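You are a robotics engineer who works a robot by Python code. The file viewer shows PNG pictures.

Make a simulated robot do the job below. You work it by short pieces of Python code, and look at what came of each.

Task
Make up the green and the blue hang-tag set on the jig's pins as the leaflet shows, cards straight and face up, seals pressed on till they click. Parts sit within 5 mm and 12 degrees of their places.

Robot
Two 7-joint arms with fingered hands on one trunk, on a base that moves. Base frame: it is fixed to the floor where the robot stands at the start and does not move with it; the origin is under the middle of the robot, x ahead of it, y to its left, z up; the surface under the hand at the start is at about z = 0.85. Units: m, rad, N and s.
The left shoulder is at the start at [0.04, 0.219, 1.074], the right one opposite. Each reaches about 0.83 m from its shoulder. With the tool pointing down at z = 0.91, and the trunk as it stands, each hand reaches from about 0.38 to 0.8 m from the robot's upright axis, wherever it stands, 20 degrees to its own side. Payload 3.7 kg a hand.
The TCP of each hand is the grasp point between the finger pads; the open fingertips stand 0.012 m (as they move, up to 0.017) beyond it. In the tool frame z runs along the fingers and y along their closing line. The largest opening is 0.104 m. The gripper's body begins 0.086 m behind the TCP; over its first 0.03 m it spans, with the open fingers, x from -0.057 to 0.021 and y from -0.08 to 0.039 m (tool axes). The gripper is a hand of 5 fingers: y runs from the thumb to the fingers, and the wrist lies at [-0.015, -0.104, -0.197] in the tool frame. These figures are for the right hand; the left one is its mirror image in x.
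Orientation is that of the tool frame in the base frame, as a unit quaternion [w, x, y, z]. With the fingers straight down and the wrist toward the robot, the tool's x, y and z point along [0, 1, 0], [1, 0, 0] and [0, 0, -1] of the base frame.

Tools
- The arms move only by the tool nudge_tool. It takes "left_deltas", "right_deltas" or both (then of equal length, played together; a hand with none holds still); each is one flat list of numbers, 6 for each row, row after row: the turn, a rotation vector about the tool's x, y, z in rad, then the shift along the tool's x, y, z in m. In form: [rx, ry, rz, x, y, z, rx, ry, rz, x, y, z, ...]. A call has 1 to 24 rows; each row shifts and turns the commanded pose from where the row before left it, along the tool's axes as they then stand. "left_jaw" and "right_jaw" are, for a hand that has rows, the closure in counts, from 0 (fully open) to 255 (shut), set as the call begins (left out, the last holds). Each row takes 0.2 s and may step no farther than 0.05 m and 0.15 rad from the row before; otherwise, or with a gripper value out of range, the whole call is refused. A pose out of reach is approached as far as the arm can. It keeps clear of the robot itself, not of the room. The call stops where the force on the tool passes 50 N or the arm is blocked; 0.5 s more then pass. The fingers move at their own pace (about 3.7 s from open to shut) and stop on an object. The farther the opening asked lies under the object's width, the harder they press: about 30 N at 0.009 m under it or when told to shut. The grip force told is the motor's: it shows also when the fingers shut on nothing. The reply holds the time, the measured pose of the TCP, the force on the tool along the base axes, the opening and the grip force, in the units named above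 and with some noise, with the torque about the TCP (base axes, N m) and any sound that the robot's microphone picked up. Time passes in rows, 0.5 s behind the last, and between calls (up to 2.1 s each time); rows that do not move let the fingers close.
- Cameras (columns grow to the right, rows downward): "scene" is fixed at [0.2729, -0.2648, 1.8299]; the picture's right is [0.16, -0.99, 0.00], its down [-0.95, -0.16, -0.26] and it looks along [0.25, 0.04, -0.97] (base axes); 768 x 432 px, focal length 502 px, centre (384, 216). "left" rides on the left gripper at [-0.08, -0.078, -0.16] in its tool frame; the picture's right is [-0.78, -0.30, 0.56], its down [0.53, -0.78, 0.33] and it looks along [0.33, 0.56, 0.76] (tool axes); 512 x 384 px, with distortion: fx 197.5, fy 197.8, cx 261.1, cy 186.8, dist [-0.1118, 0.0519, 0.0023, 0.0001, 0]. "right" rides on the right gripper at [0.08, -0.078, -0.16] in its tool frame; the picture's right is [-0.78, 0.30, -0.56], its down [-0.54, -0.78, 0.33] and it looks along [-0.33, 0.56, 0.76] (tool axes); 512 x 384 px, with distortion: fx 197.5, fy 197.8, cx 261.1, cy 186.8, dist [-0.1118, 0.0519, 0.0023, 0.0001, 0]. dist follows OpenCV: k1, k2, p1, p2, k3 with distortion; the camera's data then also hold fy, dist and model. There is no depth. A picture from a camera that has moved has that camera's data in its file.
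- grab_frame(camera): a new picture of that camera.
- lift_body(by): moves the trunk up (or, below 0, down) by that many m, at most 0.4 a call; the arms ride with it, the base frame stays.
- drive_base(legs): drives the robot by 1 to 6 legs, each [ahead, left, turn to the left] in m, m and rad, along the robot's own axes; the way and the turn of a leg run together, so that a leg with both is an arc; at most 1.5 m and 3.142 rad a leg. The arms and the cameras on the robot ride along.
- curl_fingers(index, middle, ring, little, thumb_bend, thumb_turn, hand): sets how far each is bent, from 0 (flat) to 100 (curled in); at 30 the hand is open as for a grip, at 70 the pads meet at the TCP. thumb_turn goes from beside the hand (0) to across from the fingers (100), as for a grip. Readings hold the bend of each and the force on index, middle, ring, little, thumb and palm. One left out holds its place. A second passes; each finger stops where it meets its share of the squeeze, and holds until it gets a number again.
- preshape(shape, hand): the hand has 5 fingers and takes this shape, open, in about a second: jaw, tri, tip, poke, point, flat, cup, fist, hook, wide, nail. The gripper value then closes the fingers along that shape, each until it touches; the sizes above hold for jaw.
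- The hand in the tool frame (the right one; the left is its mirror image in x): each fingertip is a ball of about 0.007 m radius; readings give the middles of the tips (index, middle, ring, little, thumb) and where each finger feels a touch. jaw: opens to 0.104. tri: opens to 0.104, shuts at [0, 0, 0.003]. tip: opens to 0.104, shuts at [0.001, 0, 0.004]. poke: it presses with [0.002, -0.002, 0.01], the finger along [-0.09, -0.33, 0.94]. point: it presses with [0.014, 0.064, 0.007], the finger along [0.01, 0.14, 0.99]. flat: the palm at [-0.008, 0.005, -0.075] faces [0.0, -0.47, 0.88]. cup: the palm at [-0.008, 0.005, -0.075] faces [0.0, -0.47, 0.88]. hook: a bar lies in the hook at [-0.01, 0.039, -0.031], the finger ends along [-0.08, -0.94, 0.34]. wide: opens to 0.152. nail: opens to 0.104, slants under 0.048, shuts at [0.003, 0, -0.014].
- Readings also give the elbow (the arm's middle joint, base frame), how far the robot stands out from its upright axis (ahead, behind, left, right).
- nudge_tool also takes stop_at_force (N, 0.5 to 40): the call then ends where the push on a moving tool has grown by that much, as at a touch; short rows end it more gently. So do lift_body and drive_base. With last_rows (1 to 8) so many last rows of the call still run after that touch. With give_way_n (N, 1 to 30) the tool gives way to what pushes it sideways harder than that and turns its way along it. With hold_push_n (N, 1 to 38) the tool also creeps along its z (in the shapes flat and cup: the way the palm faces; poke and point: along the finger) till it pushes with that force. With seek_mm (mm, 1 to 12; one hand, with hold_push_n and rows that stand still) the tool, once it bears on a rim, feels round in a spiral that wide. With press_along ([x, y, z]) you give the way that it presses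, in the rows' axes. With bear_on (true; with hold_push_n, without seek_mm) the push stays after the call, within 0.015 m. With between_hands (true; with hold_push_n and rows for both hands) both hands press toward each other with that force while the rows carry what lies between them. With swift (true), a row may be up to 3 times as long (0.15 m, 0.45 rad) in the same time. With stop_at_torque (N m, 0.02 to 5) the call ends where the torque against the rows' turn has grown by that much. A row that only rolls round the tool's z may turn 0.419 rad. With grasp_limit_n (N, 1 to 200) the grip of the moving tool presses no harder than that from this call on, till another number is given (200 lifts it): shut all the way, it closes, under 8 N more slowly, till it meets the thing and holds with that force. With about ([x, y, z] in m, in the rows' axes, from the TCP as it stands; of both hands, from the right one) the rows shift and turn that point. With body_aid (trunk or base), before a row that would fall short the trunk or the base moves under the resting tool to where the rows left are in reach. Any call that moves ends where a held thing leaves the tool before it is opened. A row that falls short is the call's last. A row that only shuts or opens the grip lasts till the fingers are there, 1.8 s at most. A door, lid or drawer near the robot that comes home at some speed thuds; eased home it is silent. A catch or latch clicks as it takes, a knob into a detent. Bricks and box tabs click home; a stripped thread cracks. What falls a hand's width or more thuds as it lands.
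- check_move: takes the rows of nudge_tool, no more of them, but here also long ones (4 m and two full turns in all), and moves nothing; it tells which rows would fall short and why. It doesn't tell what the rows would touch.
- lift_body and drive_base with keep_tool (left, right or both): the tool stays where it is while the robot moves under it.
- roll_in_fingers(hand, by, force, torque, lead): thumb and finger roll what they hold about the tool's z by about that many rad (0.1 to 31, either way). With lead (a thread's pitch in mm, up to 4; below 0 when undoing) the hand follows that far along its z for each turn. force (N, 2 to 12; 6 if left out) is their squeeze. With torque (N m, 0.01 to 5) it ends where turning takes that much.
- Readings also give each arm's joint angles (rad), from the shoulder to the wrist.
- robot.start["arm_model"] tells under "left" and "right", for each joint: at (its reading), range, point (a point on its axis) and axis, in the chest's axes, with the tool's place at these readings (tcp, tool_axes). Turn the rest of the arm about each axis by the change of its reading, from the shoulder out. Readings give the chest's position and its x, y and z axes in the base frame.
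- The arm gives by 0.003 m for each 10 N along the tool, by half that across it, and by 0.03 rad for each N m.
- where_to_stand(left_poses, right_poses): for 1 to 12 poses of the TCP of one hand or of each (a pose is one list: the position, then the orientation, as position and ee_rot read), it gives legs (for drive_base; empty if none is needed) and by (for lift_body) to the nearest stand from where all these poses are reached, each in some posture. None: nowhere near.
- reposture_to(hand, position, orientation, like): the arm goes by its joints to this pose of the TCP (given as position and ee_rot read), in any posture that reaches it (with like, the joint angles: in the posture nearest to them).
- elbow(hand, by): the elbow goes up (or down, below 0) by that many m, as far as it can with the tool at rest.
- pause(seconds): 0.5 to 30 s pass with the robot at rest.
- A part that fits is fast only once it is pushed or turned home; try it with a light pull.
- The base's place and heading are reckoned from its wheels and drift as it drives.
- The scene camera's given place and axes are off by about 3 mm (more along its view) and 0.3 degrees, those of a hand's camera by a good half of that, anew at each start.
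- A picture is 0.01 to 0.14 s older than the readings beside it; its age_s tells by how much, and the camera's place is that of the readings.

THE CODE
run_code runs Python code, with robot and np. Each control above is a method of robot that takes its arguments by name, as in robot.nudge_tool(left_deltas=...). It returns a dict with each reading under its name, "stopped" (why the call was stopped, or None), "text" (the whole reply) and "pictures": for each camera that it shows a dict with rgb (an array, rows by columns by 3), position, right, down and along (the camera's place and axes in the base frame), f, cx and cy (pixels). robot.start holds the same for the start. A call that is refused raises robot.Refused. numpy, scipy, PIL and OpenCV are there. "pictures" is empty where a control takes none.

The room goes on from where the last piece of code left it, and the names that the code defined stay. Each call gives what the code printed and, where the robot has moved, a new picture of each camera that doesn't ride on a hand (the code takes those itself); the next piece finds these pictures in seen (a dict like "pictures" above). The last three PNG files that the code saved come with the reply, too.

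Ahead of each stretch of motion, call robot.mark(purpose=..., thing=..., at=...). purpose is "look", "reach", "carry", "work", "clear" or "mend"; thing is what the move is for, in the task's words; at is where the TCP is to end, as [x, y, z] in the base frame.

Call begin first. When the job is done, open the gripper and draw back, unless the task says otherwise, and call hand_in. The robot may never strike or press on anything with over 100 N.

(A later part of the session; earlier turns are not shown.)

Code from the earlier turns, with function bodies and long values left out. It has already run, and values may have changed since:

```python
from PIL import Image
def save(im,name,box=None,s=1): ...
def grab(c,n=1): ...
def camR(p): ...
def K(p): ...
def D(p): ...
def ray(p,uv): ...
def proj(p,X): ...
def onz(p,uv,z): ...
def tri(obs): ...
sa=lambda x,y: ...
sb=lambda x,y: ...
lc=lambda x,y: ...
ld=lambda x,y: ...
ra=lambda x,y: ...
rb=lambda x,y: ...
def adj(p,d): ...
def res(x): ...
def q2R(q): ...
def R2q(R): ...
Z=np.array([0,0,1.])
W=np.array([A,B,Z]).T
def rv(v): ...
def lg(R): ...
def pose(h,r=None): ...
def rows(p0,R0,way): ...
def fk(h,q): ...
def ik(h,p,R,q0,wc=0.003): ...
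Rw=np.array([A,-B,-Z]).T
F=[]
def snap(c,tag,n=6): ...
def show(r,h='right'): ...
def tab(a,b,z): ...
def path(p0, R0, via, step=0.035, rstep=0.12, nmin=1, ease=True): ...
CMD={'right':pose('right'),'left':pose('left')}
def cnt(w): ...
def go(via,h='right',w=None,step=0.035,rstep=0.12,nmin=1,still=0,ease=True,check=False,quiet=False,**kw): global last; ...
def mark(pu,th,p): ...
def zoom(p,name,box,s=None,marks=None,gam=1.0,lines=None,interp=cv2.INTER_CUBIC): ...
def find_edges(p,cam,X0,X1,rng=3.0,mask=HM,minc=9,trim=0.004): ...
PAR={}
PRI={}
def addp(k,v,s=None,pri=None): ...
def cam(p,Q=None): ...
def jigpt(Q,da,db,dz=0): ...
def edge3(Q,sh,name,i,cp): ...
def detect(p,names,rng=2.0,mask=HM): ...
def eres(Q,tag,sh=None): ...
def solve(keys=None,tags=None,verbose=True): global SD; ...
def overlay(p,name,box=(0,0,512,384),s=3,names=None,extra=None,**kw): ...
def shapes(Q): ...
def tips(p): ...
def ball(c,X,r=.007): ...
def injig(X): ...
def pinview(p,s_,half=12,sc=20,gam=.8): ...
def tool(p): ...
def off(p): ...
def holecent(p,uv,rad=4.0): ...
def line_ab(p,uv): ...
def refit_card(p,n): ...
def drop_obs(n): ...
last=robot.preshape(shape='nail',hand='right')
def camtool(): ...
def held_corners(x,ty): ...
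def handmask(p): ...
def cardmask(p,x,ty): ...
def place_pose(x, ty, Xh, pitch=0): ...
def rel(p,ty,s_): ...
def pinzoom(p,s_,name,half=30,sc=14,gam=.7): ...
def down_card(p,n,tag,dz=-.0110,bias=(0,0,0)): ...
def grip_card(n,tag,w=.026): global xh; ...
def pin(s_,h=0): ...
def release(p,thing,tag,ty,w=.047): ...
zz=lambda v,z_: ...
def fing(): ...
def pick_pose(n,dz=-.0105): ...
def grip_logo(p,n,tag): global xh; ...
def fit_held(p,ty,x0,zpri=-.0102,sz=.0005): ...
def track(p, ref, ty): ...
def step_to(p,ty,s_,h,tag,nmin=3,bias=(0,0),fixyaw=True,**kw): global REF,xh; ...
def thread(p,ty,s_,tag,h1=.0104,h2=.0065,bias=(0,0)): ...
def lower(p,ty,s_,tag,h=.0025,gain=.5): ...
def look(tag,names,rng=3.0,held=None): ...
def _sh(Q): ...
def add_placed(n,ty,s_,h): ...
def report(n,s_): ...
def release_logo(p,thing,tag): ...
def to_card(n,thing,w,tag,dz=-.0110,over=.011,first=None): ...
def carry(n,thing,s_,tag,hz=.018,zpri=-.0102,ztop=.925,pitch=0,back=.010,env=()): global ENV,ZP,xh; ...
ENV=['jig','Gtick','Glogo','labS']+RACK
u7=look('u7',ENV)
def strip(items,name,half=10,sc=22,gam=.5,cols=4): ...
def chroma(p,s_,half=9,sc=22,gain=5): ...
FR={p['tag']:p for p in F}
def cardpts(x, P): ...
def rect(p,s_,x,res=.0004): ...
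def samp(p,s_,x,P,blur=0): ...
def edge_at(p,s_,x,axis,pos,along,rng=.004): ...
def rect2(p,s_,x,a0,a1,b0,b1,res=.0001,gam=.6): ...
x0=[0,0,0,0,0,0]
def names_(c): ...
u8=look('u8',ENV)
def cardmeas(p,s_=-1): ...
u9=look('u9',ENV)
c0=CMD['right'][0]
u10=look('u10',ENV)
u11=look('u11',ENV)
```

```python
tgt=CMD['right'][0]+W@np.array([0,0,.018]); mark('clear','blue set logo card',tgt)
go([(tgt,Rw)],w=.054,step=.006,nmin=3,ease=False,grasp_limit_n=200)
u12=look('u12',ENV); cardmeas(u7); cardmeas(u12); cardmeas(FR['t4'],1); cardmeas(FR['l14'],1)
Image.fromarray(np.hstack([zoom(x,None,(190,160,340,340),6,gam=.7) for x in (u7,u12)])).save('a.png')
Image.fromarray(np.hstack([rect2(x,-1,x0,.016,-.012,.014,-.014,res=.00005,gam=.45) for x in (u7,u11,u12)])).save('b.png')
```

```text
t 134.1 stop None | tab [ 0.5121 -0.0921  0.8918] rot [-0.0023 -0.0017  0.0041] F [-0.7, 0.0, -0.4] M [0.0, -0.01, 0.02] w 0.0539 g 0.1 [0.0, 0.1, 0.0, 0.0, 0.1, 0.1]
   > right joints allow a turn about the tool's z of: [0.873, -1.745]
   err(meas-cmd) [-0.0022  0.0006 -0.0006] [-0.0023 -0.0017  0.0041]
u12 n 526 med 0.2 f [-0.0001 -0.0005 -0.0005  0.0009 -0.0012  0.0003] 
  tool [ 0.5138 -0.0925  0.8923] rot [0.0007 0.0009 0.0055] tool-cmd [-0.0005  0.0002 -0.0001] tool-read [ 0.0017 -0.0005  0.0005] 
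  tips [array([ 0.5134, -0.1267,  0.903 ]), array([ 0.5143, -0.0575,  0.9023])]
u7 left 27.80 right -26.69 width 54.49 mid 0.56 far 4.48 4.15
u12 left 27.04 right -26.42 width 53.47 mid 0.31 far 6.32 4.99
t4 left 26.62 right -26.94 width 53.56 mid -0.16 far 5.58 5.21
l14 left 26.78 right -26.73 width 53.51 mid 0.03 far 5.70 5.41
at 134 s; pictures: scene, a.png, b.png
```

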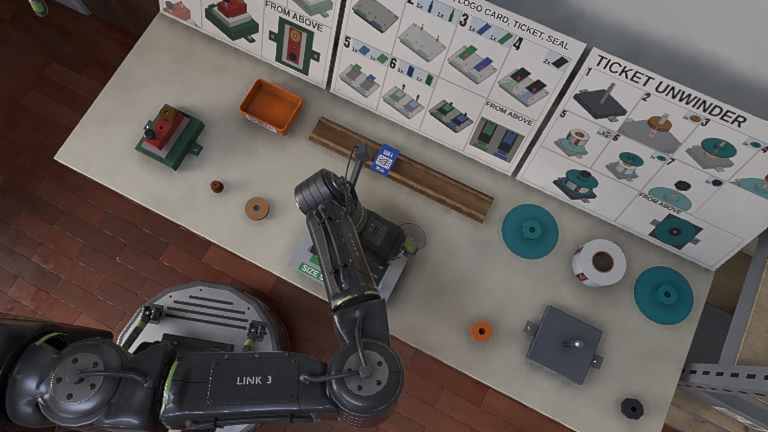

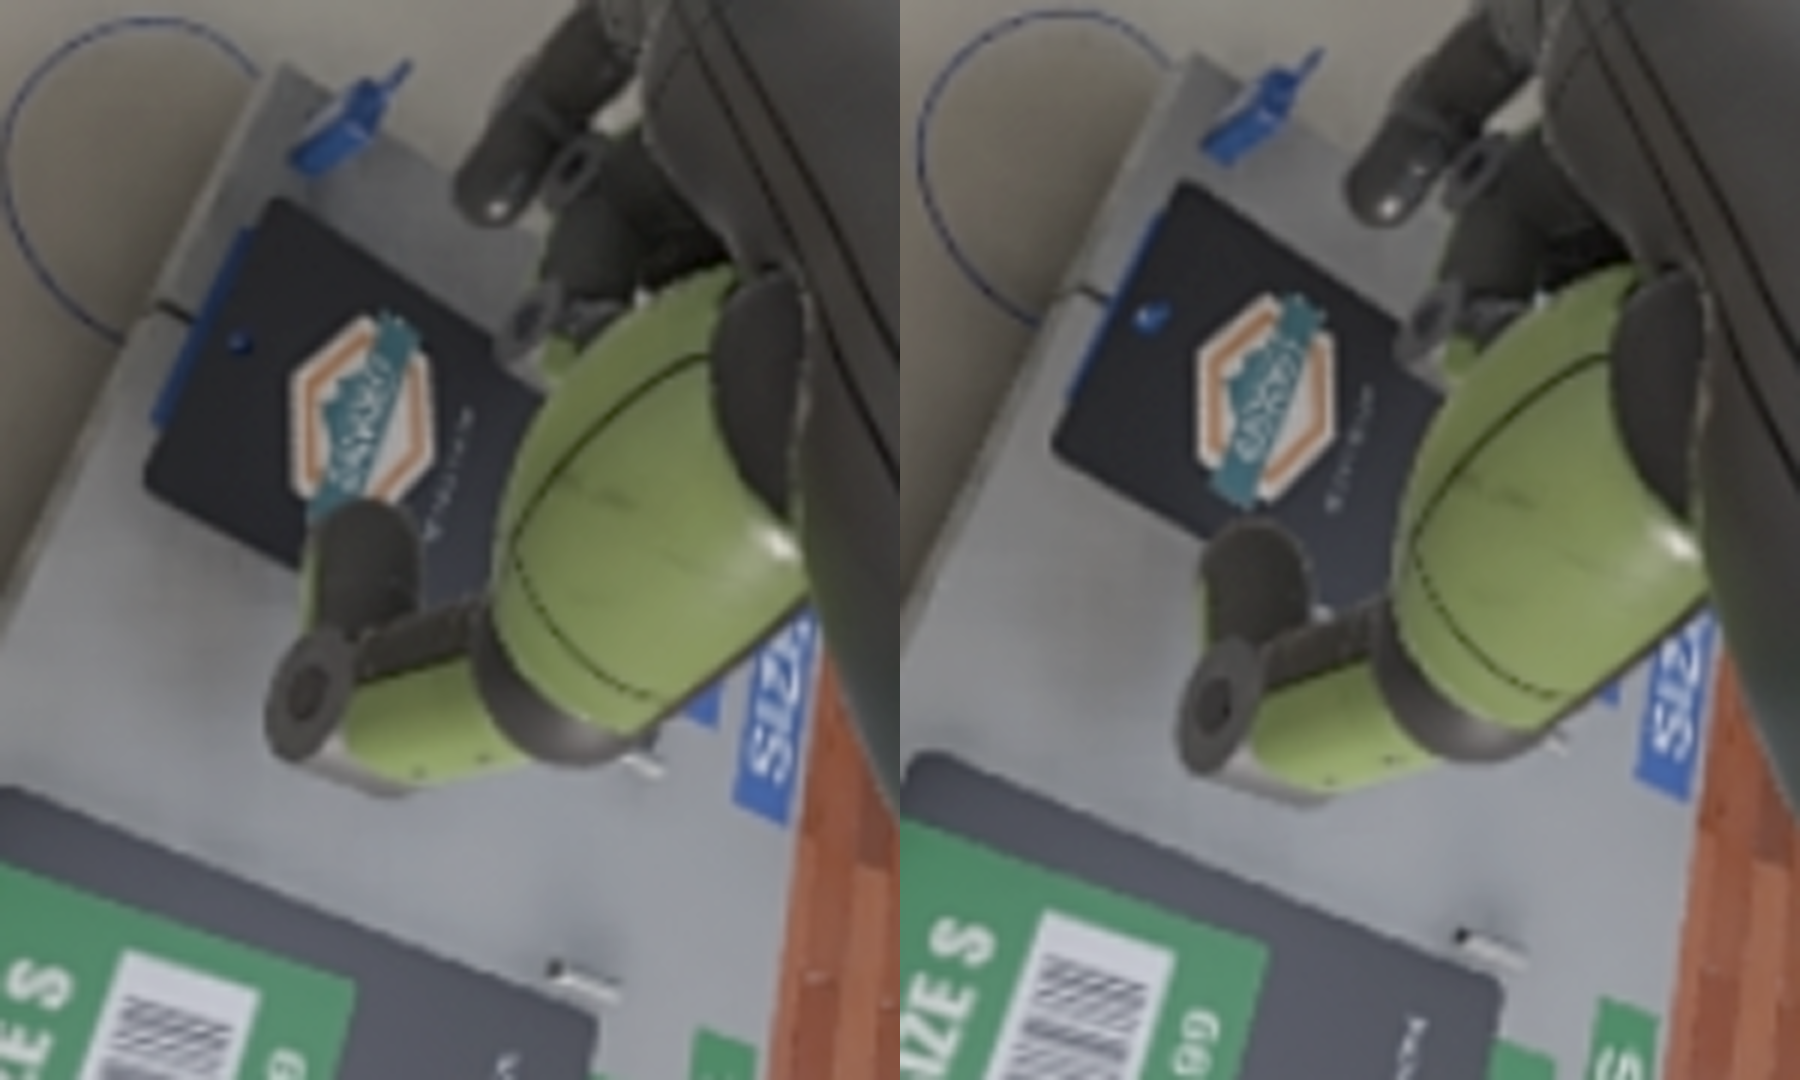

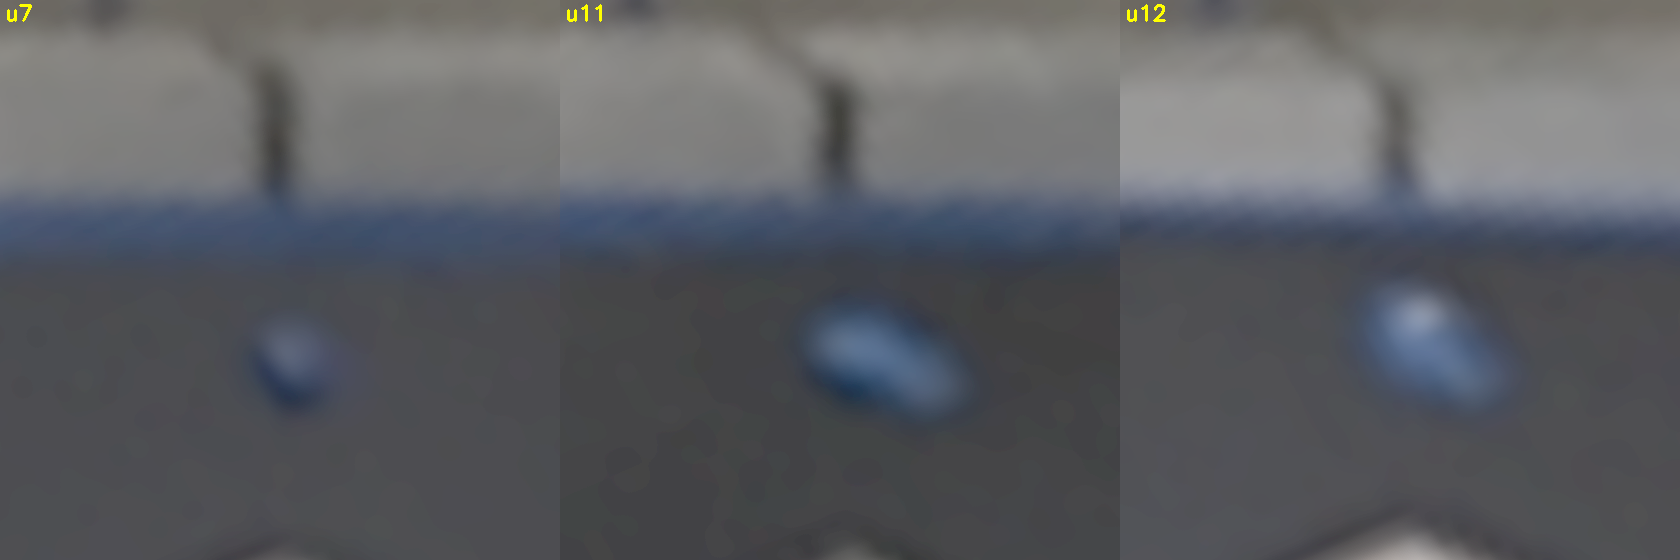

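```python
add_placed('Blogo',1,-1,.001); PAR['Blogo']=PAR['Blogo']+np.array([-.0003,.0012,-.025]); PRI['Blogo']=PAR['Blogo'].copy()
for r_ in (2.5,1.5):
    detect(u12,ENV+['Blogo'],r_,handmask(u12)); solve(['Blogo'],['u12'],verbose=False)
report('Blogo',-1)
v1,_=to_card('tickB','blue ticket',.045,'v1')
```

```text
Blogo hole-pin mm [ 0.2055 -0.3334] yaw deg -1.54
t 137.1 stop None | tab [ 0.6719 -0.0137  0.8659] rot [ 0.0017 -0.0023 -0.0042] F [0.7, -0.4, -0.4] M [0.0, -0.04, 0.03] w 0.0435 g 0.0 [0.0, 0.1, 0.0, 0.0, 0.0, 0.0]
   > right joints allow a turn about the tool's z of: [0.698, -1.745]
   err(meas-cmd) [-0.0012 -0.0003 -0.0002] [ 0.0017 -0.0023 -0.0062]
   w 0.0435 [ 0.0008  0.0292 -0.0134] [ 0.0015 -0.0298 -0.0133] dist 0.059 [62.0, 93.0, 95.0, 96.0, 40.0, 100.0]
v1 n 72 med 0.07 f [-0.0003  0.      0.0001 -0.0001 -0.0002  0.0001] 
  tool [ 0.6736 -0.0121  0.8668] rot [ 0.0006  0.0015 -0.0029] tool-cmd [0.0006 0.0012 0.0006] tool-read [0.0017 0.0015 0.0009] 
  tips [array([ 0.6745, -0.0414,  0.8802]), array([0.675 , 0.0176, 0.8801])]
a.png [0, 0, 512, 384] 3
[ 0.6739 -0.0126  0.8556]
at 137 s; pictures: scene, a.png
```

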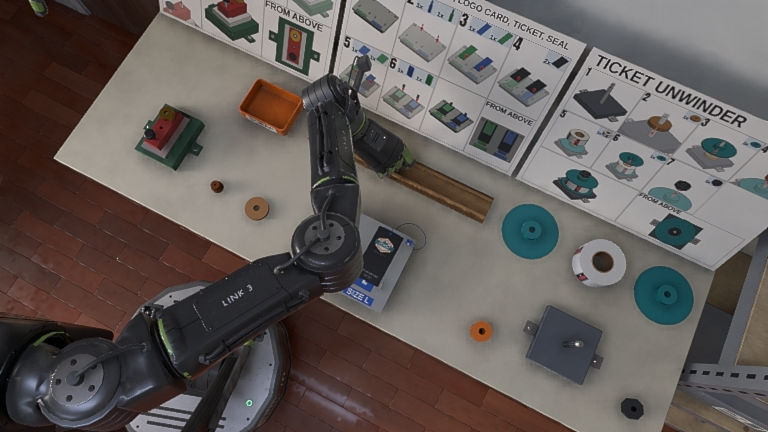

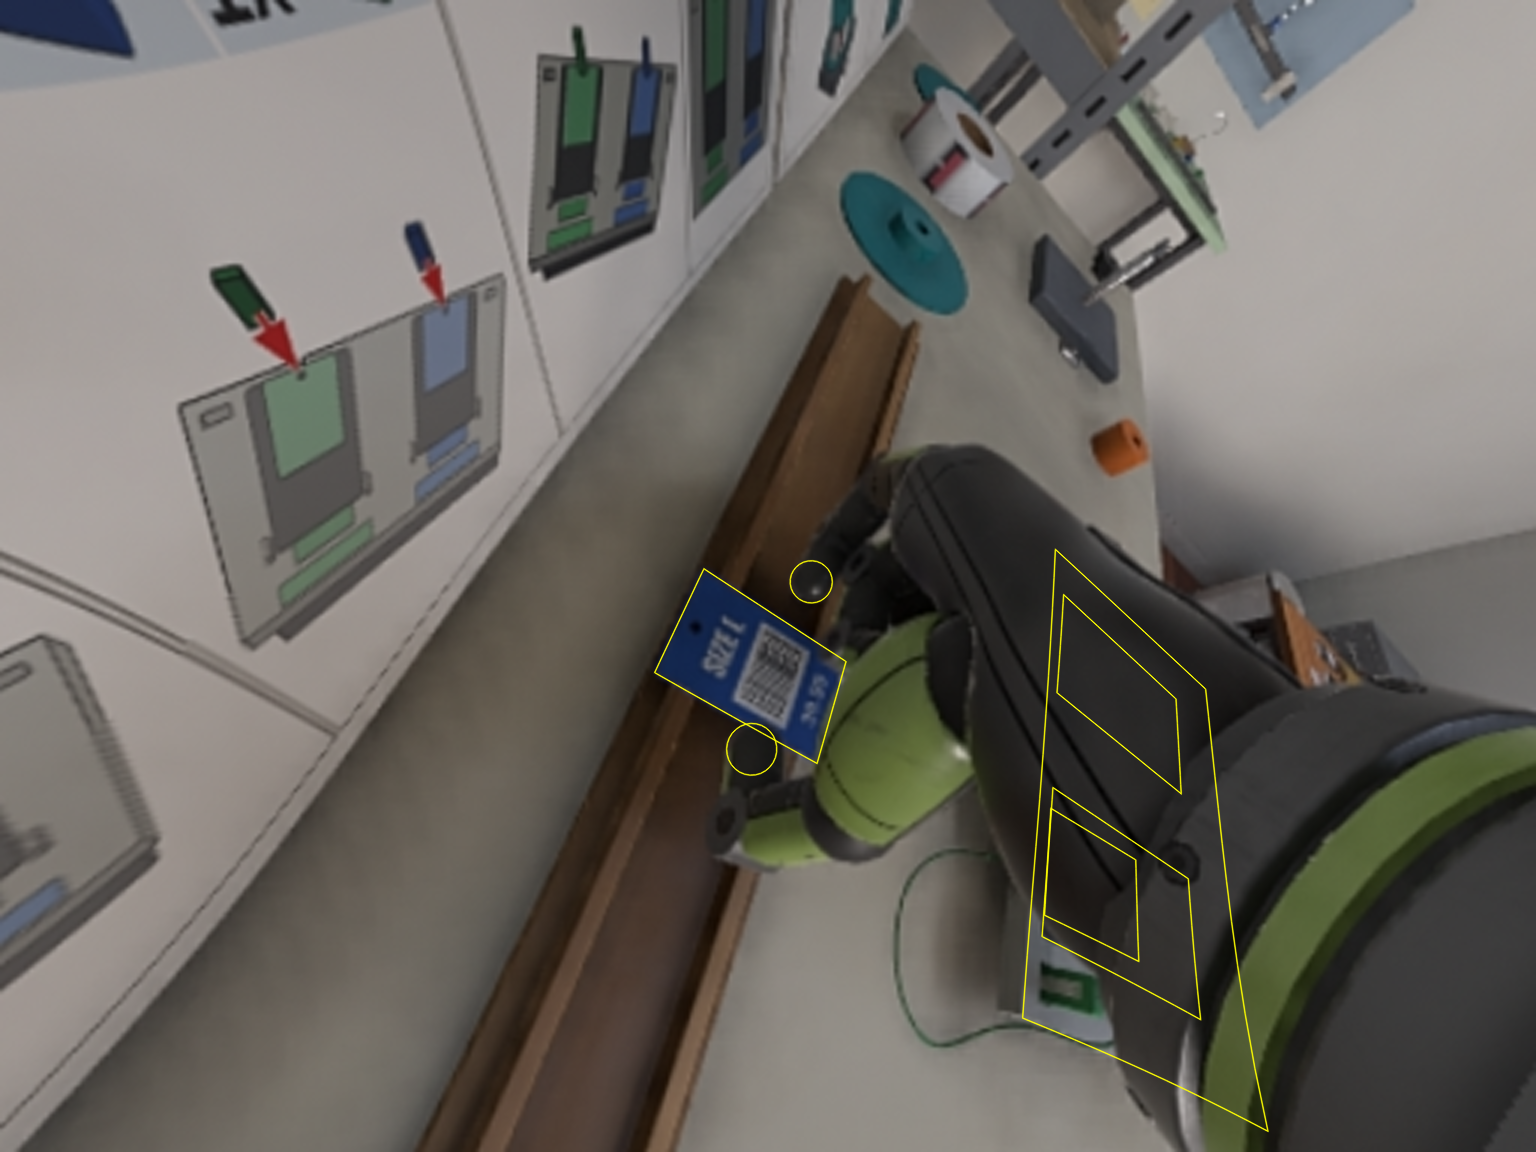

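```python
S2=grab('scene',16); zoom(S2,'c.png',(335,205,435,315),9,gam=.8)
v2,e=down_card(v1,'tickB','v2',dz=-.0108)
if np.abs(e).max()<.0015 and not last['stopped']:
    v3=grip_card('tickB','v3',w=.027)
```

```text
c.png [335, 205, 435, 315] 9
t 138.2 stop None | tab [ 0.6729 -0.0137  0.8565] rot [ 0.0017 -0.0023 -0.0019] F [-0.4, 0.7, 0.2] M [-0.03, 0.02, -0.05] w 0.0435 g 0.0 [0.0, 0.1, 0.0, 0.0, 0.1, 0.0]
   > right joints allow a turn about the tool's z of: [0.698, -1.745]
   err(meas-cmd) [-0.0003  0.0002  0.0013] [ 0.0017 -0.0023 -0.0039]
v2 n 56 med 0.07 f [ 0.0002  0.0001 -0.0001  0.      0.0002 -0.0001] 
  tool [ 0.6737 -0.0134  0.8566] rot [ 0.0009 -0.0009 -0.0033] tool-cmd [0.0004 0.0005 0.0014] tool-read [0.0008 0.0003 0.0001] 
  tips [array([ 0.6746, -0.0426,  0.8699]), array([0.6751, 0.0164, 0.8699])]
err to target [-0.0001 -0.0008  0.0007]
t 139.6 stop None | tab [ 0.6728 -0.0133  0.8568] rot [ 0.0017 -0.0023 -0.0042] F [0.4, 0.4, 0.7] M [-0.05, 0.04, 0.0] w 0.0329 g 2.8 [4.1, 0.0, 0.1, 0.0, 4.2, 0.0]
   > right_mean force: [-0.18, -0.09, 0.47]
   > right_touch: [[-0.0034, 0.0177, -0.0081], -, -, -, [-0.0016, -0.0205, -0.0076]]
   > right joints allow a turn about the tool's z of: [0.698, -1.745]
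   err(meas-cmd) [-0.0005  0.0005  0.0016] [ 0.0017 -0.0023 -0.0062]
[0.002, 0.023, -0.0145] [0.0019, -0.0254, -0.0154]
numpy/_core/fromnumeric.py:3860: RuntimeWarning: Mean of empty slice.
  return _methods._mean(a, axis=axis, dtype=dtype,
numpy/_core/_methods.py:144: RuntimeWarning: invalid value encountered in scalar divide
  ret = ret.dtype.type(ret / rcount)
v3 n 0 med nan f [0. 0. 0. 0. 0. 0.] 
  tool [ 0.6739 -0.013   0.8567] rot [ 0.0006 -0.0007 -0.0042] tool-cmd [0.0006 0.0008 0.0015] tool-read [ 0.0011  0.0003 -0.0001] 
  tips [array([ 0.676 , -0.036 ,  0.8712]), array([0.6757, 0.0124, 0.8721])]
rack level in tool -0.00993653773382319
held [ 0.0036 -0.0005 -0.0102  0.0355  0.079  -0.0493] n [(0, 24), (1, 12), (3, 14)] res 0.28 hole [ 0.0287 -0.0017 -0.0121] dpx [-1.2713 -0.6604]
b.png [170, 130, 330, 310] 6
at 140 s; pictures: scene, c.png, b.png
```

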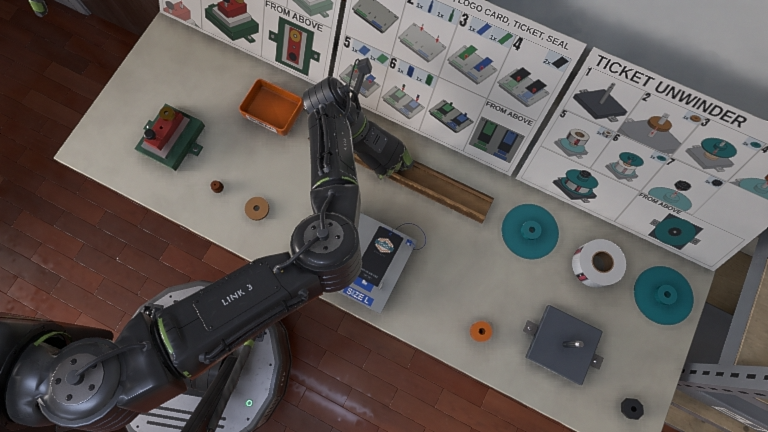

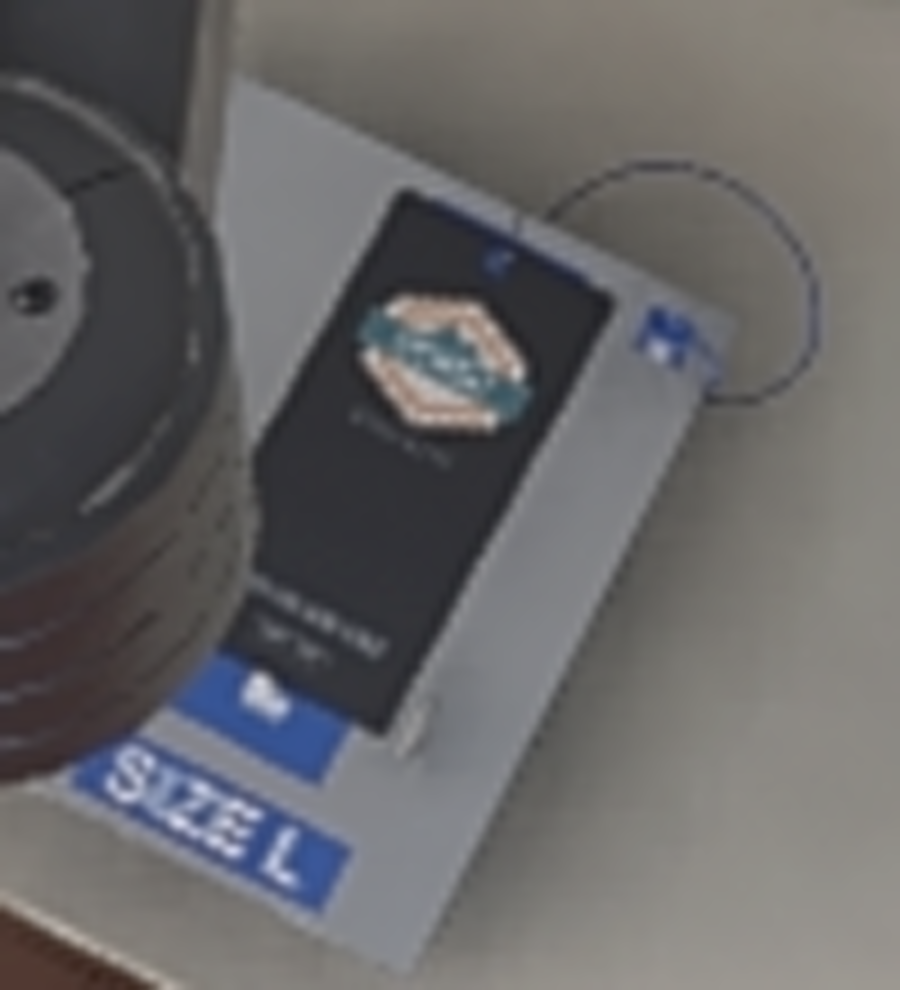

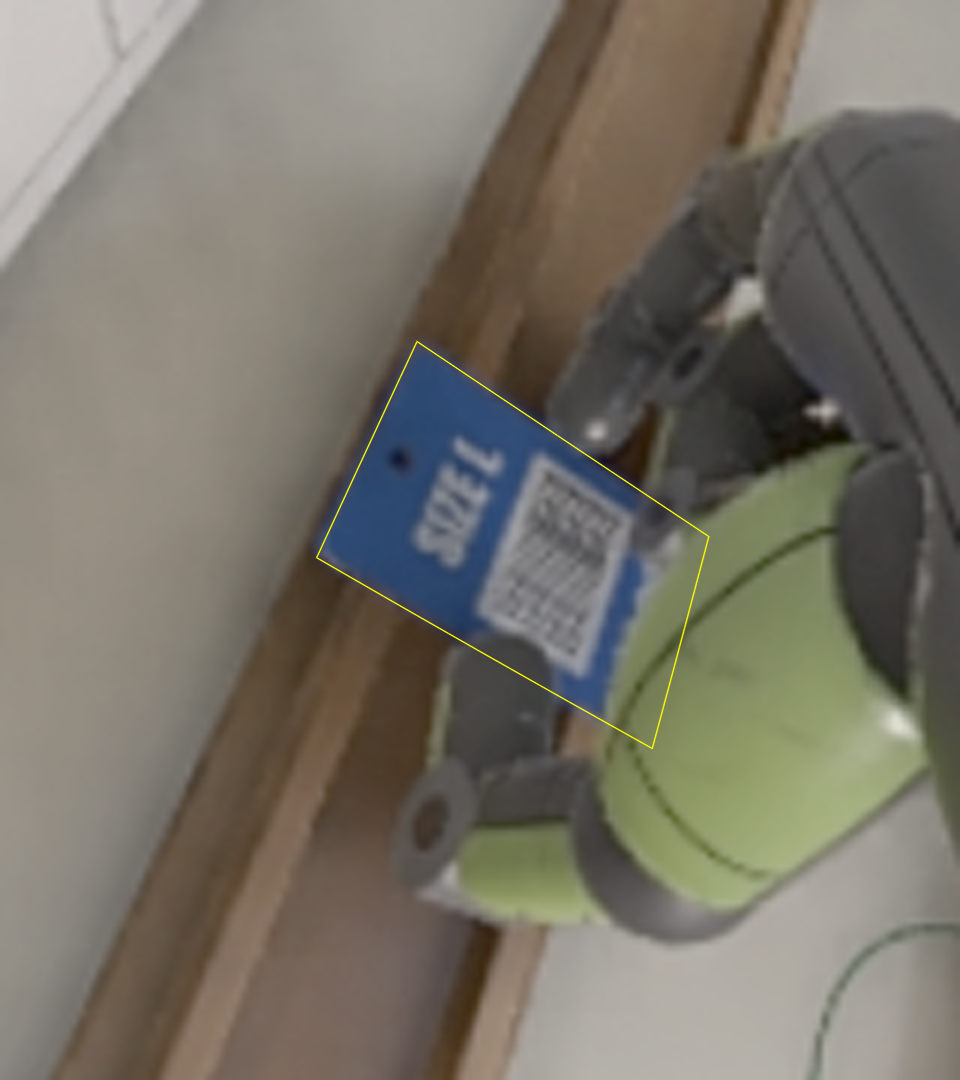

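```python
FR={p['tag']:p for p in F}
for t_ in ('t2','t3','t4','t5','t6','t7','b3','b4','b5','v2','v3'):
    p=FR[t_]; l=p['last']; tt=W.T@tool(p)[0]; ft=np.array(l['right_fingertips']); tc=l.get('right_touch')
    print(t_,'z-zc %.1f read %.1f'%((tt[2]-PAR['zc'][0])*1e3,(p['tp'][2]-PAR['zc'][0])*1e3),'w',l['right_width'],ft[0],ft[4],l['right_finger forces'][0],l['right_finger forces'][4],tc and [None if tc[i] is None else np.round((np.array(tc[i])-ft[i])*1e3,1) for i in (0,4)])
rs=[robot.grab_frame(camera='right') for i in range(8)]
print([ (r.get('right_touch') or [None]*5)[0] for r in rs]); print(rs[0].keys())
```

```text
t2 z-zc -11.1 read -11.1 w 0.0442 [ 0.0014  0.0291 -0.014 ] [ 0.0001 -0.0304 -0.015 ] 0.0 0.0 None
t3 z-zc -10.7 read -10.6 w 0.0318 [ 0.002   0.0217 -0.0136] [ 0.0011 -0.0252 -0.0151] 4.8 4.7 [array([-0.4, -3.8,  3.9]), array([2.5, 5.2, 5.8])]
t4 z-zc 22.7 read 22.7 w 0.0314 [ 0.002   0.0217 -0.0136] [ 0.0011 -0.0252 -0.0151] 5.4 4.5 [array([-2.9, -3.2,  4.6]), array([2.9, 4.6, 5.5])]
t5 z-zc 17.5 read 16.5 w 0.0314 [ 0.002   0.0217 -0.0136] [ 0.0011 -0.0252 -0.0151] 5.4 4.5 [array([-2. , -3.9,  4.8]), array([3.2, 5.1, 5.9])]
t6 z-zc 11.9 read 11.3 w 0.0314 [ 0.002   0.0217 -0.0136] [ 0.0011 -0.0252 -0.0151] 5.3 4.4 [array([-1.8, -3.6,  4.7]), array([3.8, 4.7, 6.8])]
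t7 z-zc 10.1 read 8.3 w 0.0314 [ 0.002   0.0217 -0.0136] [ 0.0011 -0.0252 -0.0151] 5.3 4.5 [array([-2.5, -3.6,  4.5]), array([2.8, 5.2, 6.1])]
b3 z-zc -11.4 read -11.8 w 0.0316 [ 0.0017  0.0209 -0.0142] [ 0.0009 -0.0251 -0.0153] 4.1 4.4 [array([-0.1, -3.9,  4.8]), array([2.5, 4.5, 6.3])]
b4 z-zc 23.4 read 22.5 w 0.0313 [ 0.0017  0.0209 -0.0142] [ 0.0009 -0.0251 -0.0153] 4.4 3.9 [array([-1.8, -3.9,  4.6]), array([3.5, 5.1, 6.6])]
b5 z-zc 18.0 read 16.6 w 0.0313 [ 0.0017  0.0209 -0.0142] [ 0.0009 -0.0251 -0.0153] 4.4 3.9 [array([-2.5, -4.4,  5.5]), array([3.2, 5.3, 6.3])]
v2 z-zc -10.1 read -10.1 w 0.0435 [ 0.0008  0.0292 -0.0134] [ 0.0015 -0.0298 -0.0133] 0.0 0.1 None
v3 z-zc -9.9 read -9.8 w 0.0329 [ 0.002   0.023  -0.0145] [ 0.0019 -0.0254 -0.0154] 4.1 4.2 [array([-5.4, -5.3,  6.4]), array([-3.5,  4.9,  7.8])]
[None, None, None, None, None, None, None, None]
dict_keys(['stopped', 'text', 'taken', 'pictures'])
at 140 s; pictures: none, as the robot has not moved
```

```python
go([(CMD['right'][0]-.0019*Z,CMD['right'][1])],w=.027,step=.001,nmin=2,still=2,grasp_limit_n=3.5)
ft=np.array(last['right_fingertips']); tc=last.get('right_touch'); print(ft[0],ft[4],tc and [None if tc[i] is None else np.round((np.array(tc[i])-ft[i])*1e3,1) for i in (0,4)])
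v3b=snap('right','v3b'); Image.fromarray(np.hstack([zoom(x,None,(200,160,310,280),7,gam=.6) for x in (v3,v3b)])).save('a.png')
```

```text
t 140.7 stop None | tab [ 0.6728 -0.0136  0.8561] rot [ 0.002  -0.0003 -0.0019] F [-0.1, 0.4, 3.3] M [0.01, -0.04, 0.01] w 0.0315 g 3.4 [5.9, 0.0, 0.0, 0.0, 3.7, 0.0]
   > right_mean force: [-0.17, -0.63, 2.91]
   > right_touch: [[0.0005, 0.0178, -0.0092], -, -, -, [0.0019, -0.0199, -0.0089]]
   > right joints allow a turn about the tool's z of: [0.698, -1.745]
   err(meas-cmd) [-0.0005  0.0002  0.0028] [ 0.002  -0.0003 -0.0039]
[ 0.0018  0.0205 -0.0143] [ 0.0019 -0.0254 -0.0154] [array([-1.3, -2.7,  5.1]), array([0. , 5.5, 6.5])]
at 141 s; pictures: scene, a.png
```

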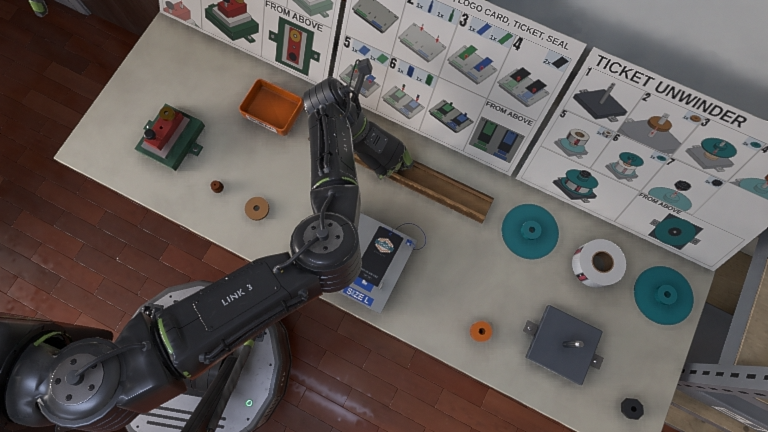

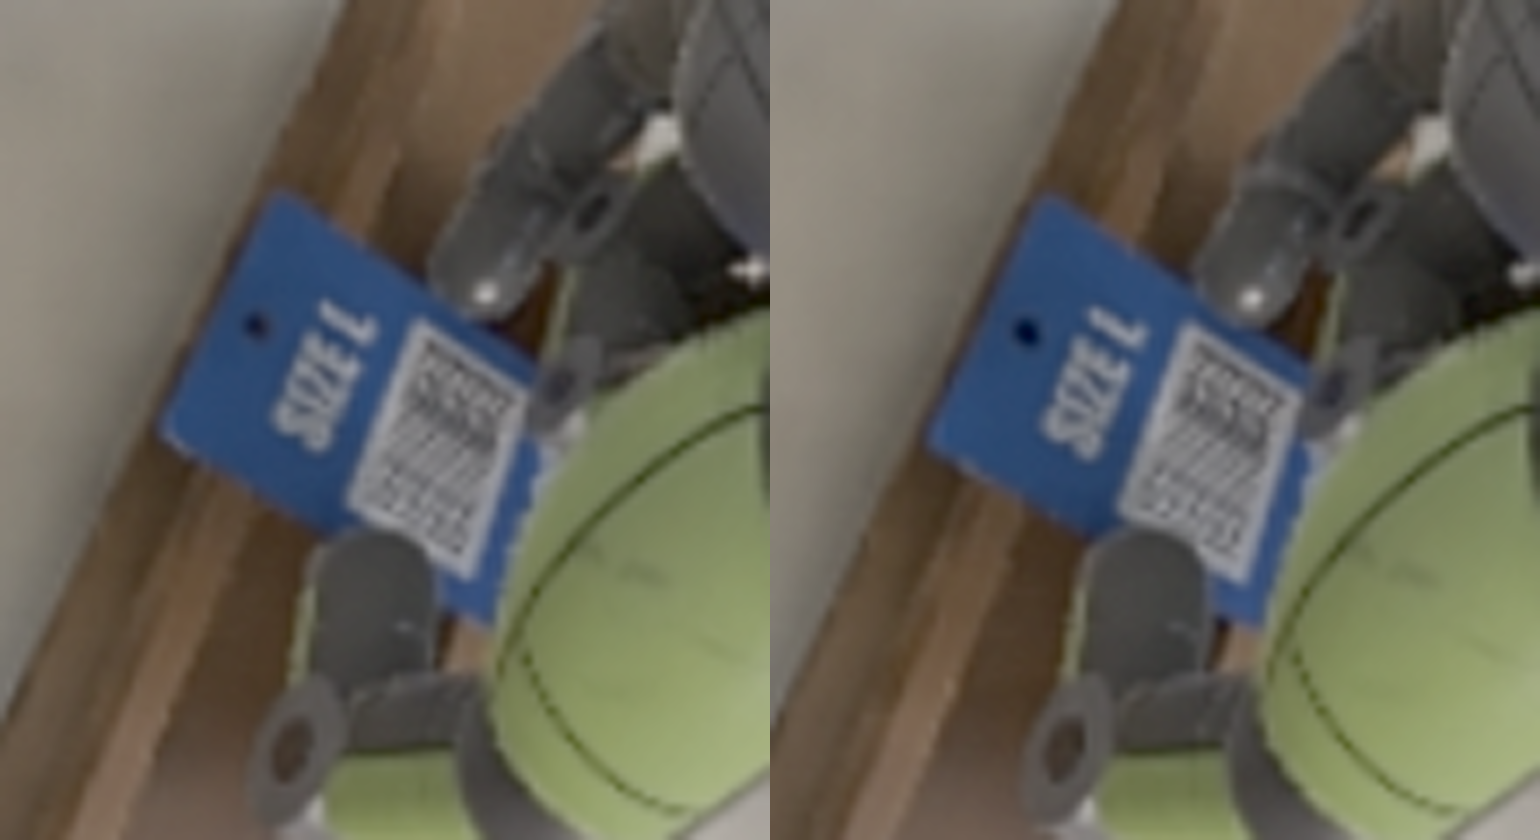

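```python
xh=np.array([.0016,-.0016,-.0104,0,0,-.003])
v4=carry('tickB','blue ticket',-1,'v4',zpri=-.0104,ztop=.92,back=.011,env=('Gtick','Glogo','labS'))
```

```text
t 143.7 stop None | tab [ 0.4967 -0.095   0.8907] rot [-0.0014  0.0043  0.006 ] F [-0.2, 0.1, 0.2] M [0.02, 0.03, -0.01] w 0.0305 g 3.3 [8.3, 0.1, 0.1, 0.0, 7.0, 0.0]
   > right_touch: [[0.0006, 0.0178, -0.008], -, -, -, [0.0048, -0.0201, -0.0097]]
   > right joints allow a turn about the tool's z of: [0.698, -1.745]
   err(meas-cmd) [-0.0015 -0.0003  0.0016] [-0.0014  0.0043  0.0003]
[1.328, 1.499, -1.689, 1.99, 0.974, -1.74, 2.44]
v4 n 477 med 0.24 f [ 0.0004 -0.0002  0.0001  0.0005  0.0002  0.0001] 
  tool [ 0.4975 -0.0941  0.8903] rot [-0.0015  0.0045  0.0047] tool-cmd [-0.0006  0.0006  0.0012] tool-read [ 0.0008  0.0008 -0.0004] 
  tips [array([ 0.4997, -0.1154,  0.904 ]), array([ 0.4996, -0.0699,  0.905 ])]
held [ 0.0012 -0.0013 -0.0102  0.0304 -0.0326  0.025 ] n [(0, 26), (1, 10), (3, 13)] res 0.1 hole [ 0.0264 -0.0007 -0.0092] dpx [-0.2386 -0.3086]
hole-pin [-0.0129 -0.0012  0.0178] card rot [ 0.0291  0.028  -0.0297]
a.png [130, 90, 340, 310] 5
b.png [np.int64(188), np.int64(174), np.int64(248), np.int64(234)] 14 [[216.0783 206.1322]
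 [218.1259 204.7187]
 [220.2664 203.2416]
 [222.506  201.6967]]
at 144 s; pictures: scene, a.png, b.png
```

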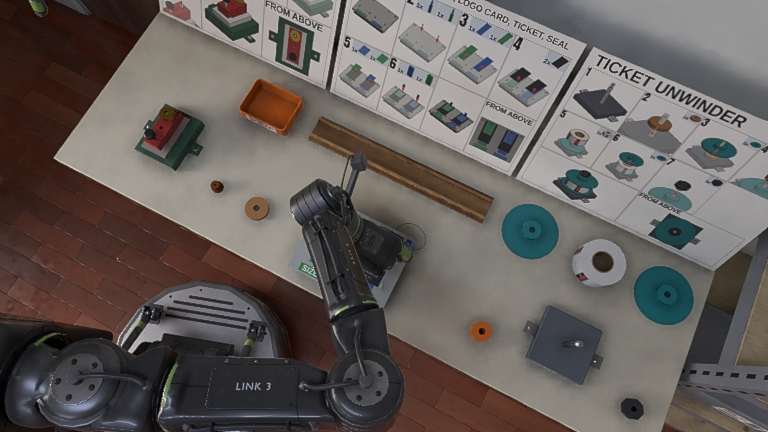

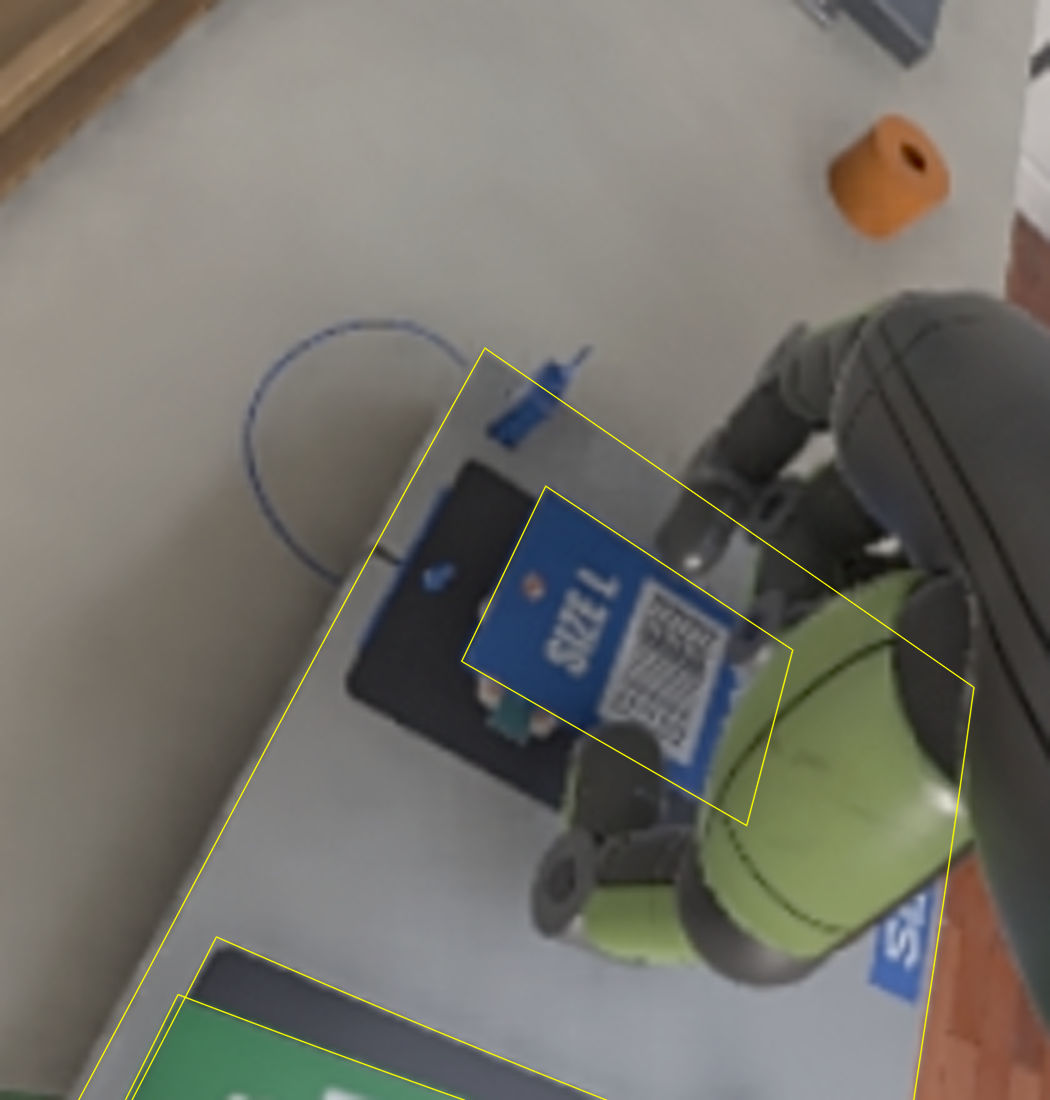

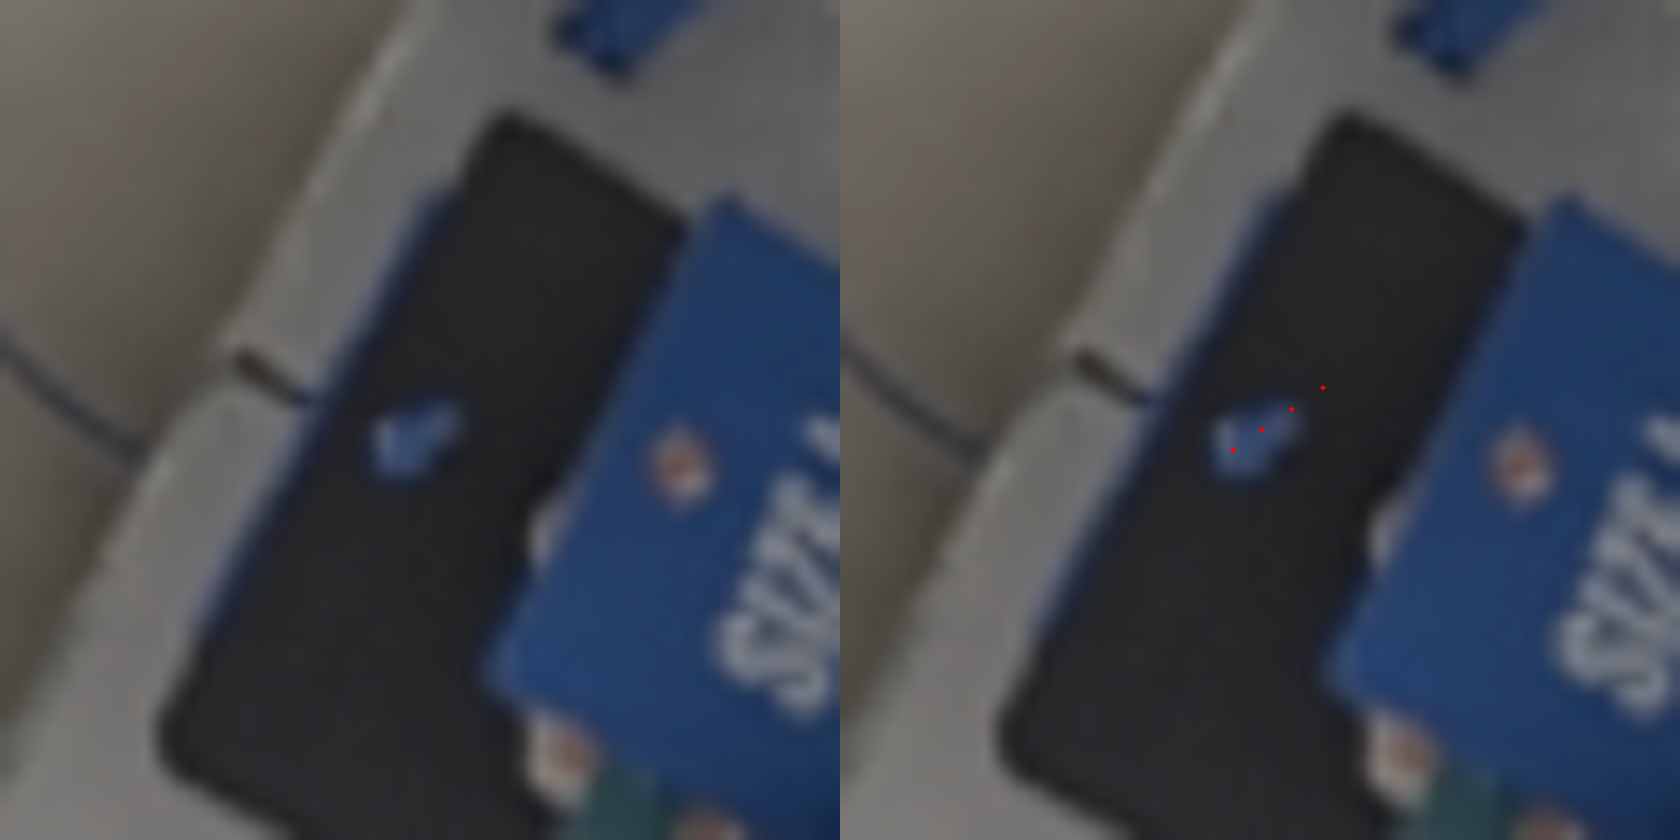

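```python
v5=step_to(v4,2,-1,.0132,'v5')
```

```text
hole-pin [-0.0129 -0.0012  0.0178] card rot [ 0.0291  0.028  -0.0297]
t 144.7 stop None | tab [ 0.5097 -0.0926  0.8853] rot [ 0.0017 -0.0023 -0.0183] F [-0.3, 0.5, 0.2] M [0.02, -0.01, -0.01] w 0.0305 g 3.3 [8.6, 0.1, 0.0, 0.1, 7.2, 0.0]
   > right_touch: [[0.0009, 0.0185, -0.008], -, -, -, [0.004, -0.0201, -0.0088]]
   > right joints allow a turn about the tool's z of: [0.873, -1.745]
   err(meas-cmd) [-0.0014  0.0016  0.0008] [ 0.0017 -0.0023  0.0029]
v5 n 439 med 0.26 f [ 0.0005 -0.      0.0001  0.0002  0.0002  0.0003] 
  tool [ 0.5115 -0.0925  0.8859] rot [ 0.0021  0.0008 -0.0195] tool-cmd [0.0004 0.0018 0.0014] tool-read [0.0019 0.0002 0.0006] 
  tips [array([ 0.5143, -0.1137,  0.8995]), array([ 0.5131, -0.0683,  0.9007])]
track d [-0.      0.0001  0.0001  0.0001 -0.001   0.0011] max px 0.04
hole-pin [0.0011 0.001  0.0132] card rot [ 0.0323  0.0331 -0.0065]
b.png [np.int64(203), np.int64(179), np.int64(263), np.int64(239)] 14 [[231.4866 210.2971]
 [233.8578 209.0126]
 [236.3341 207.671 ]
 [238.9224 206.2687]]
at 145 s; pictures: scene, b.png
```

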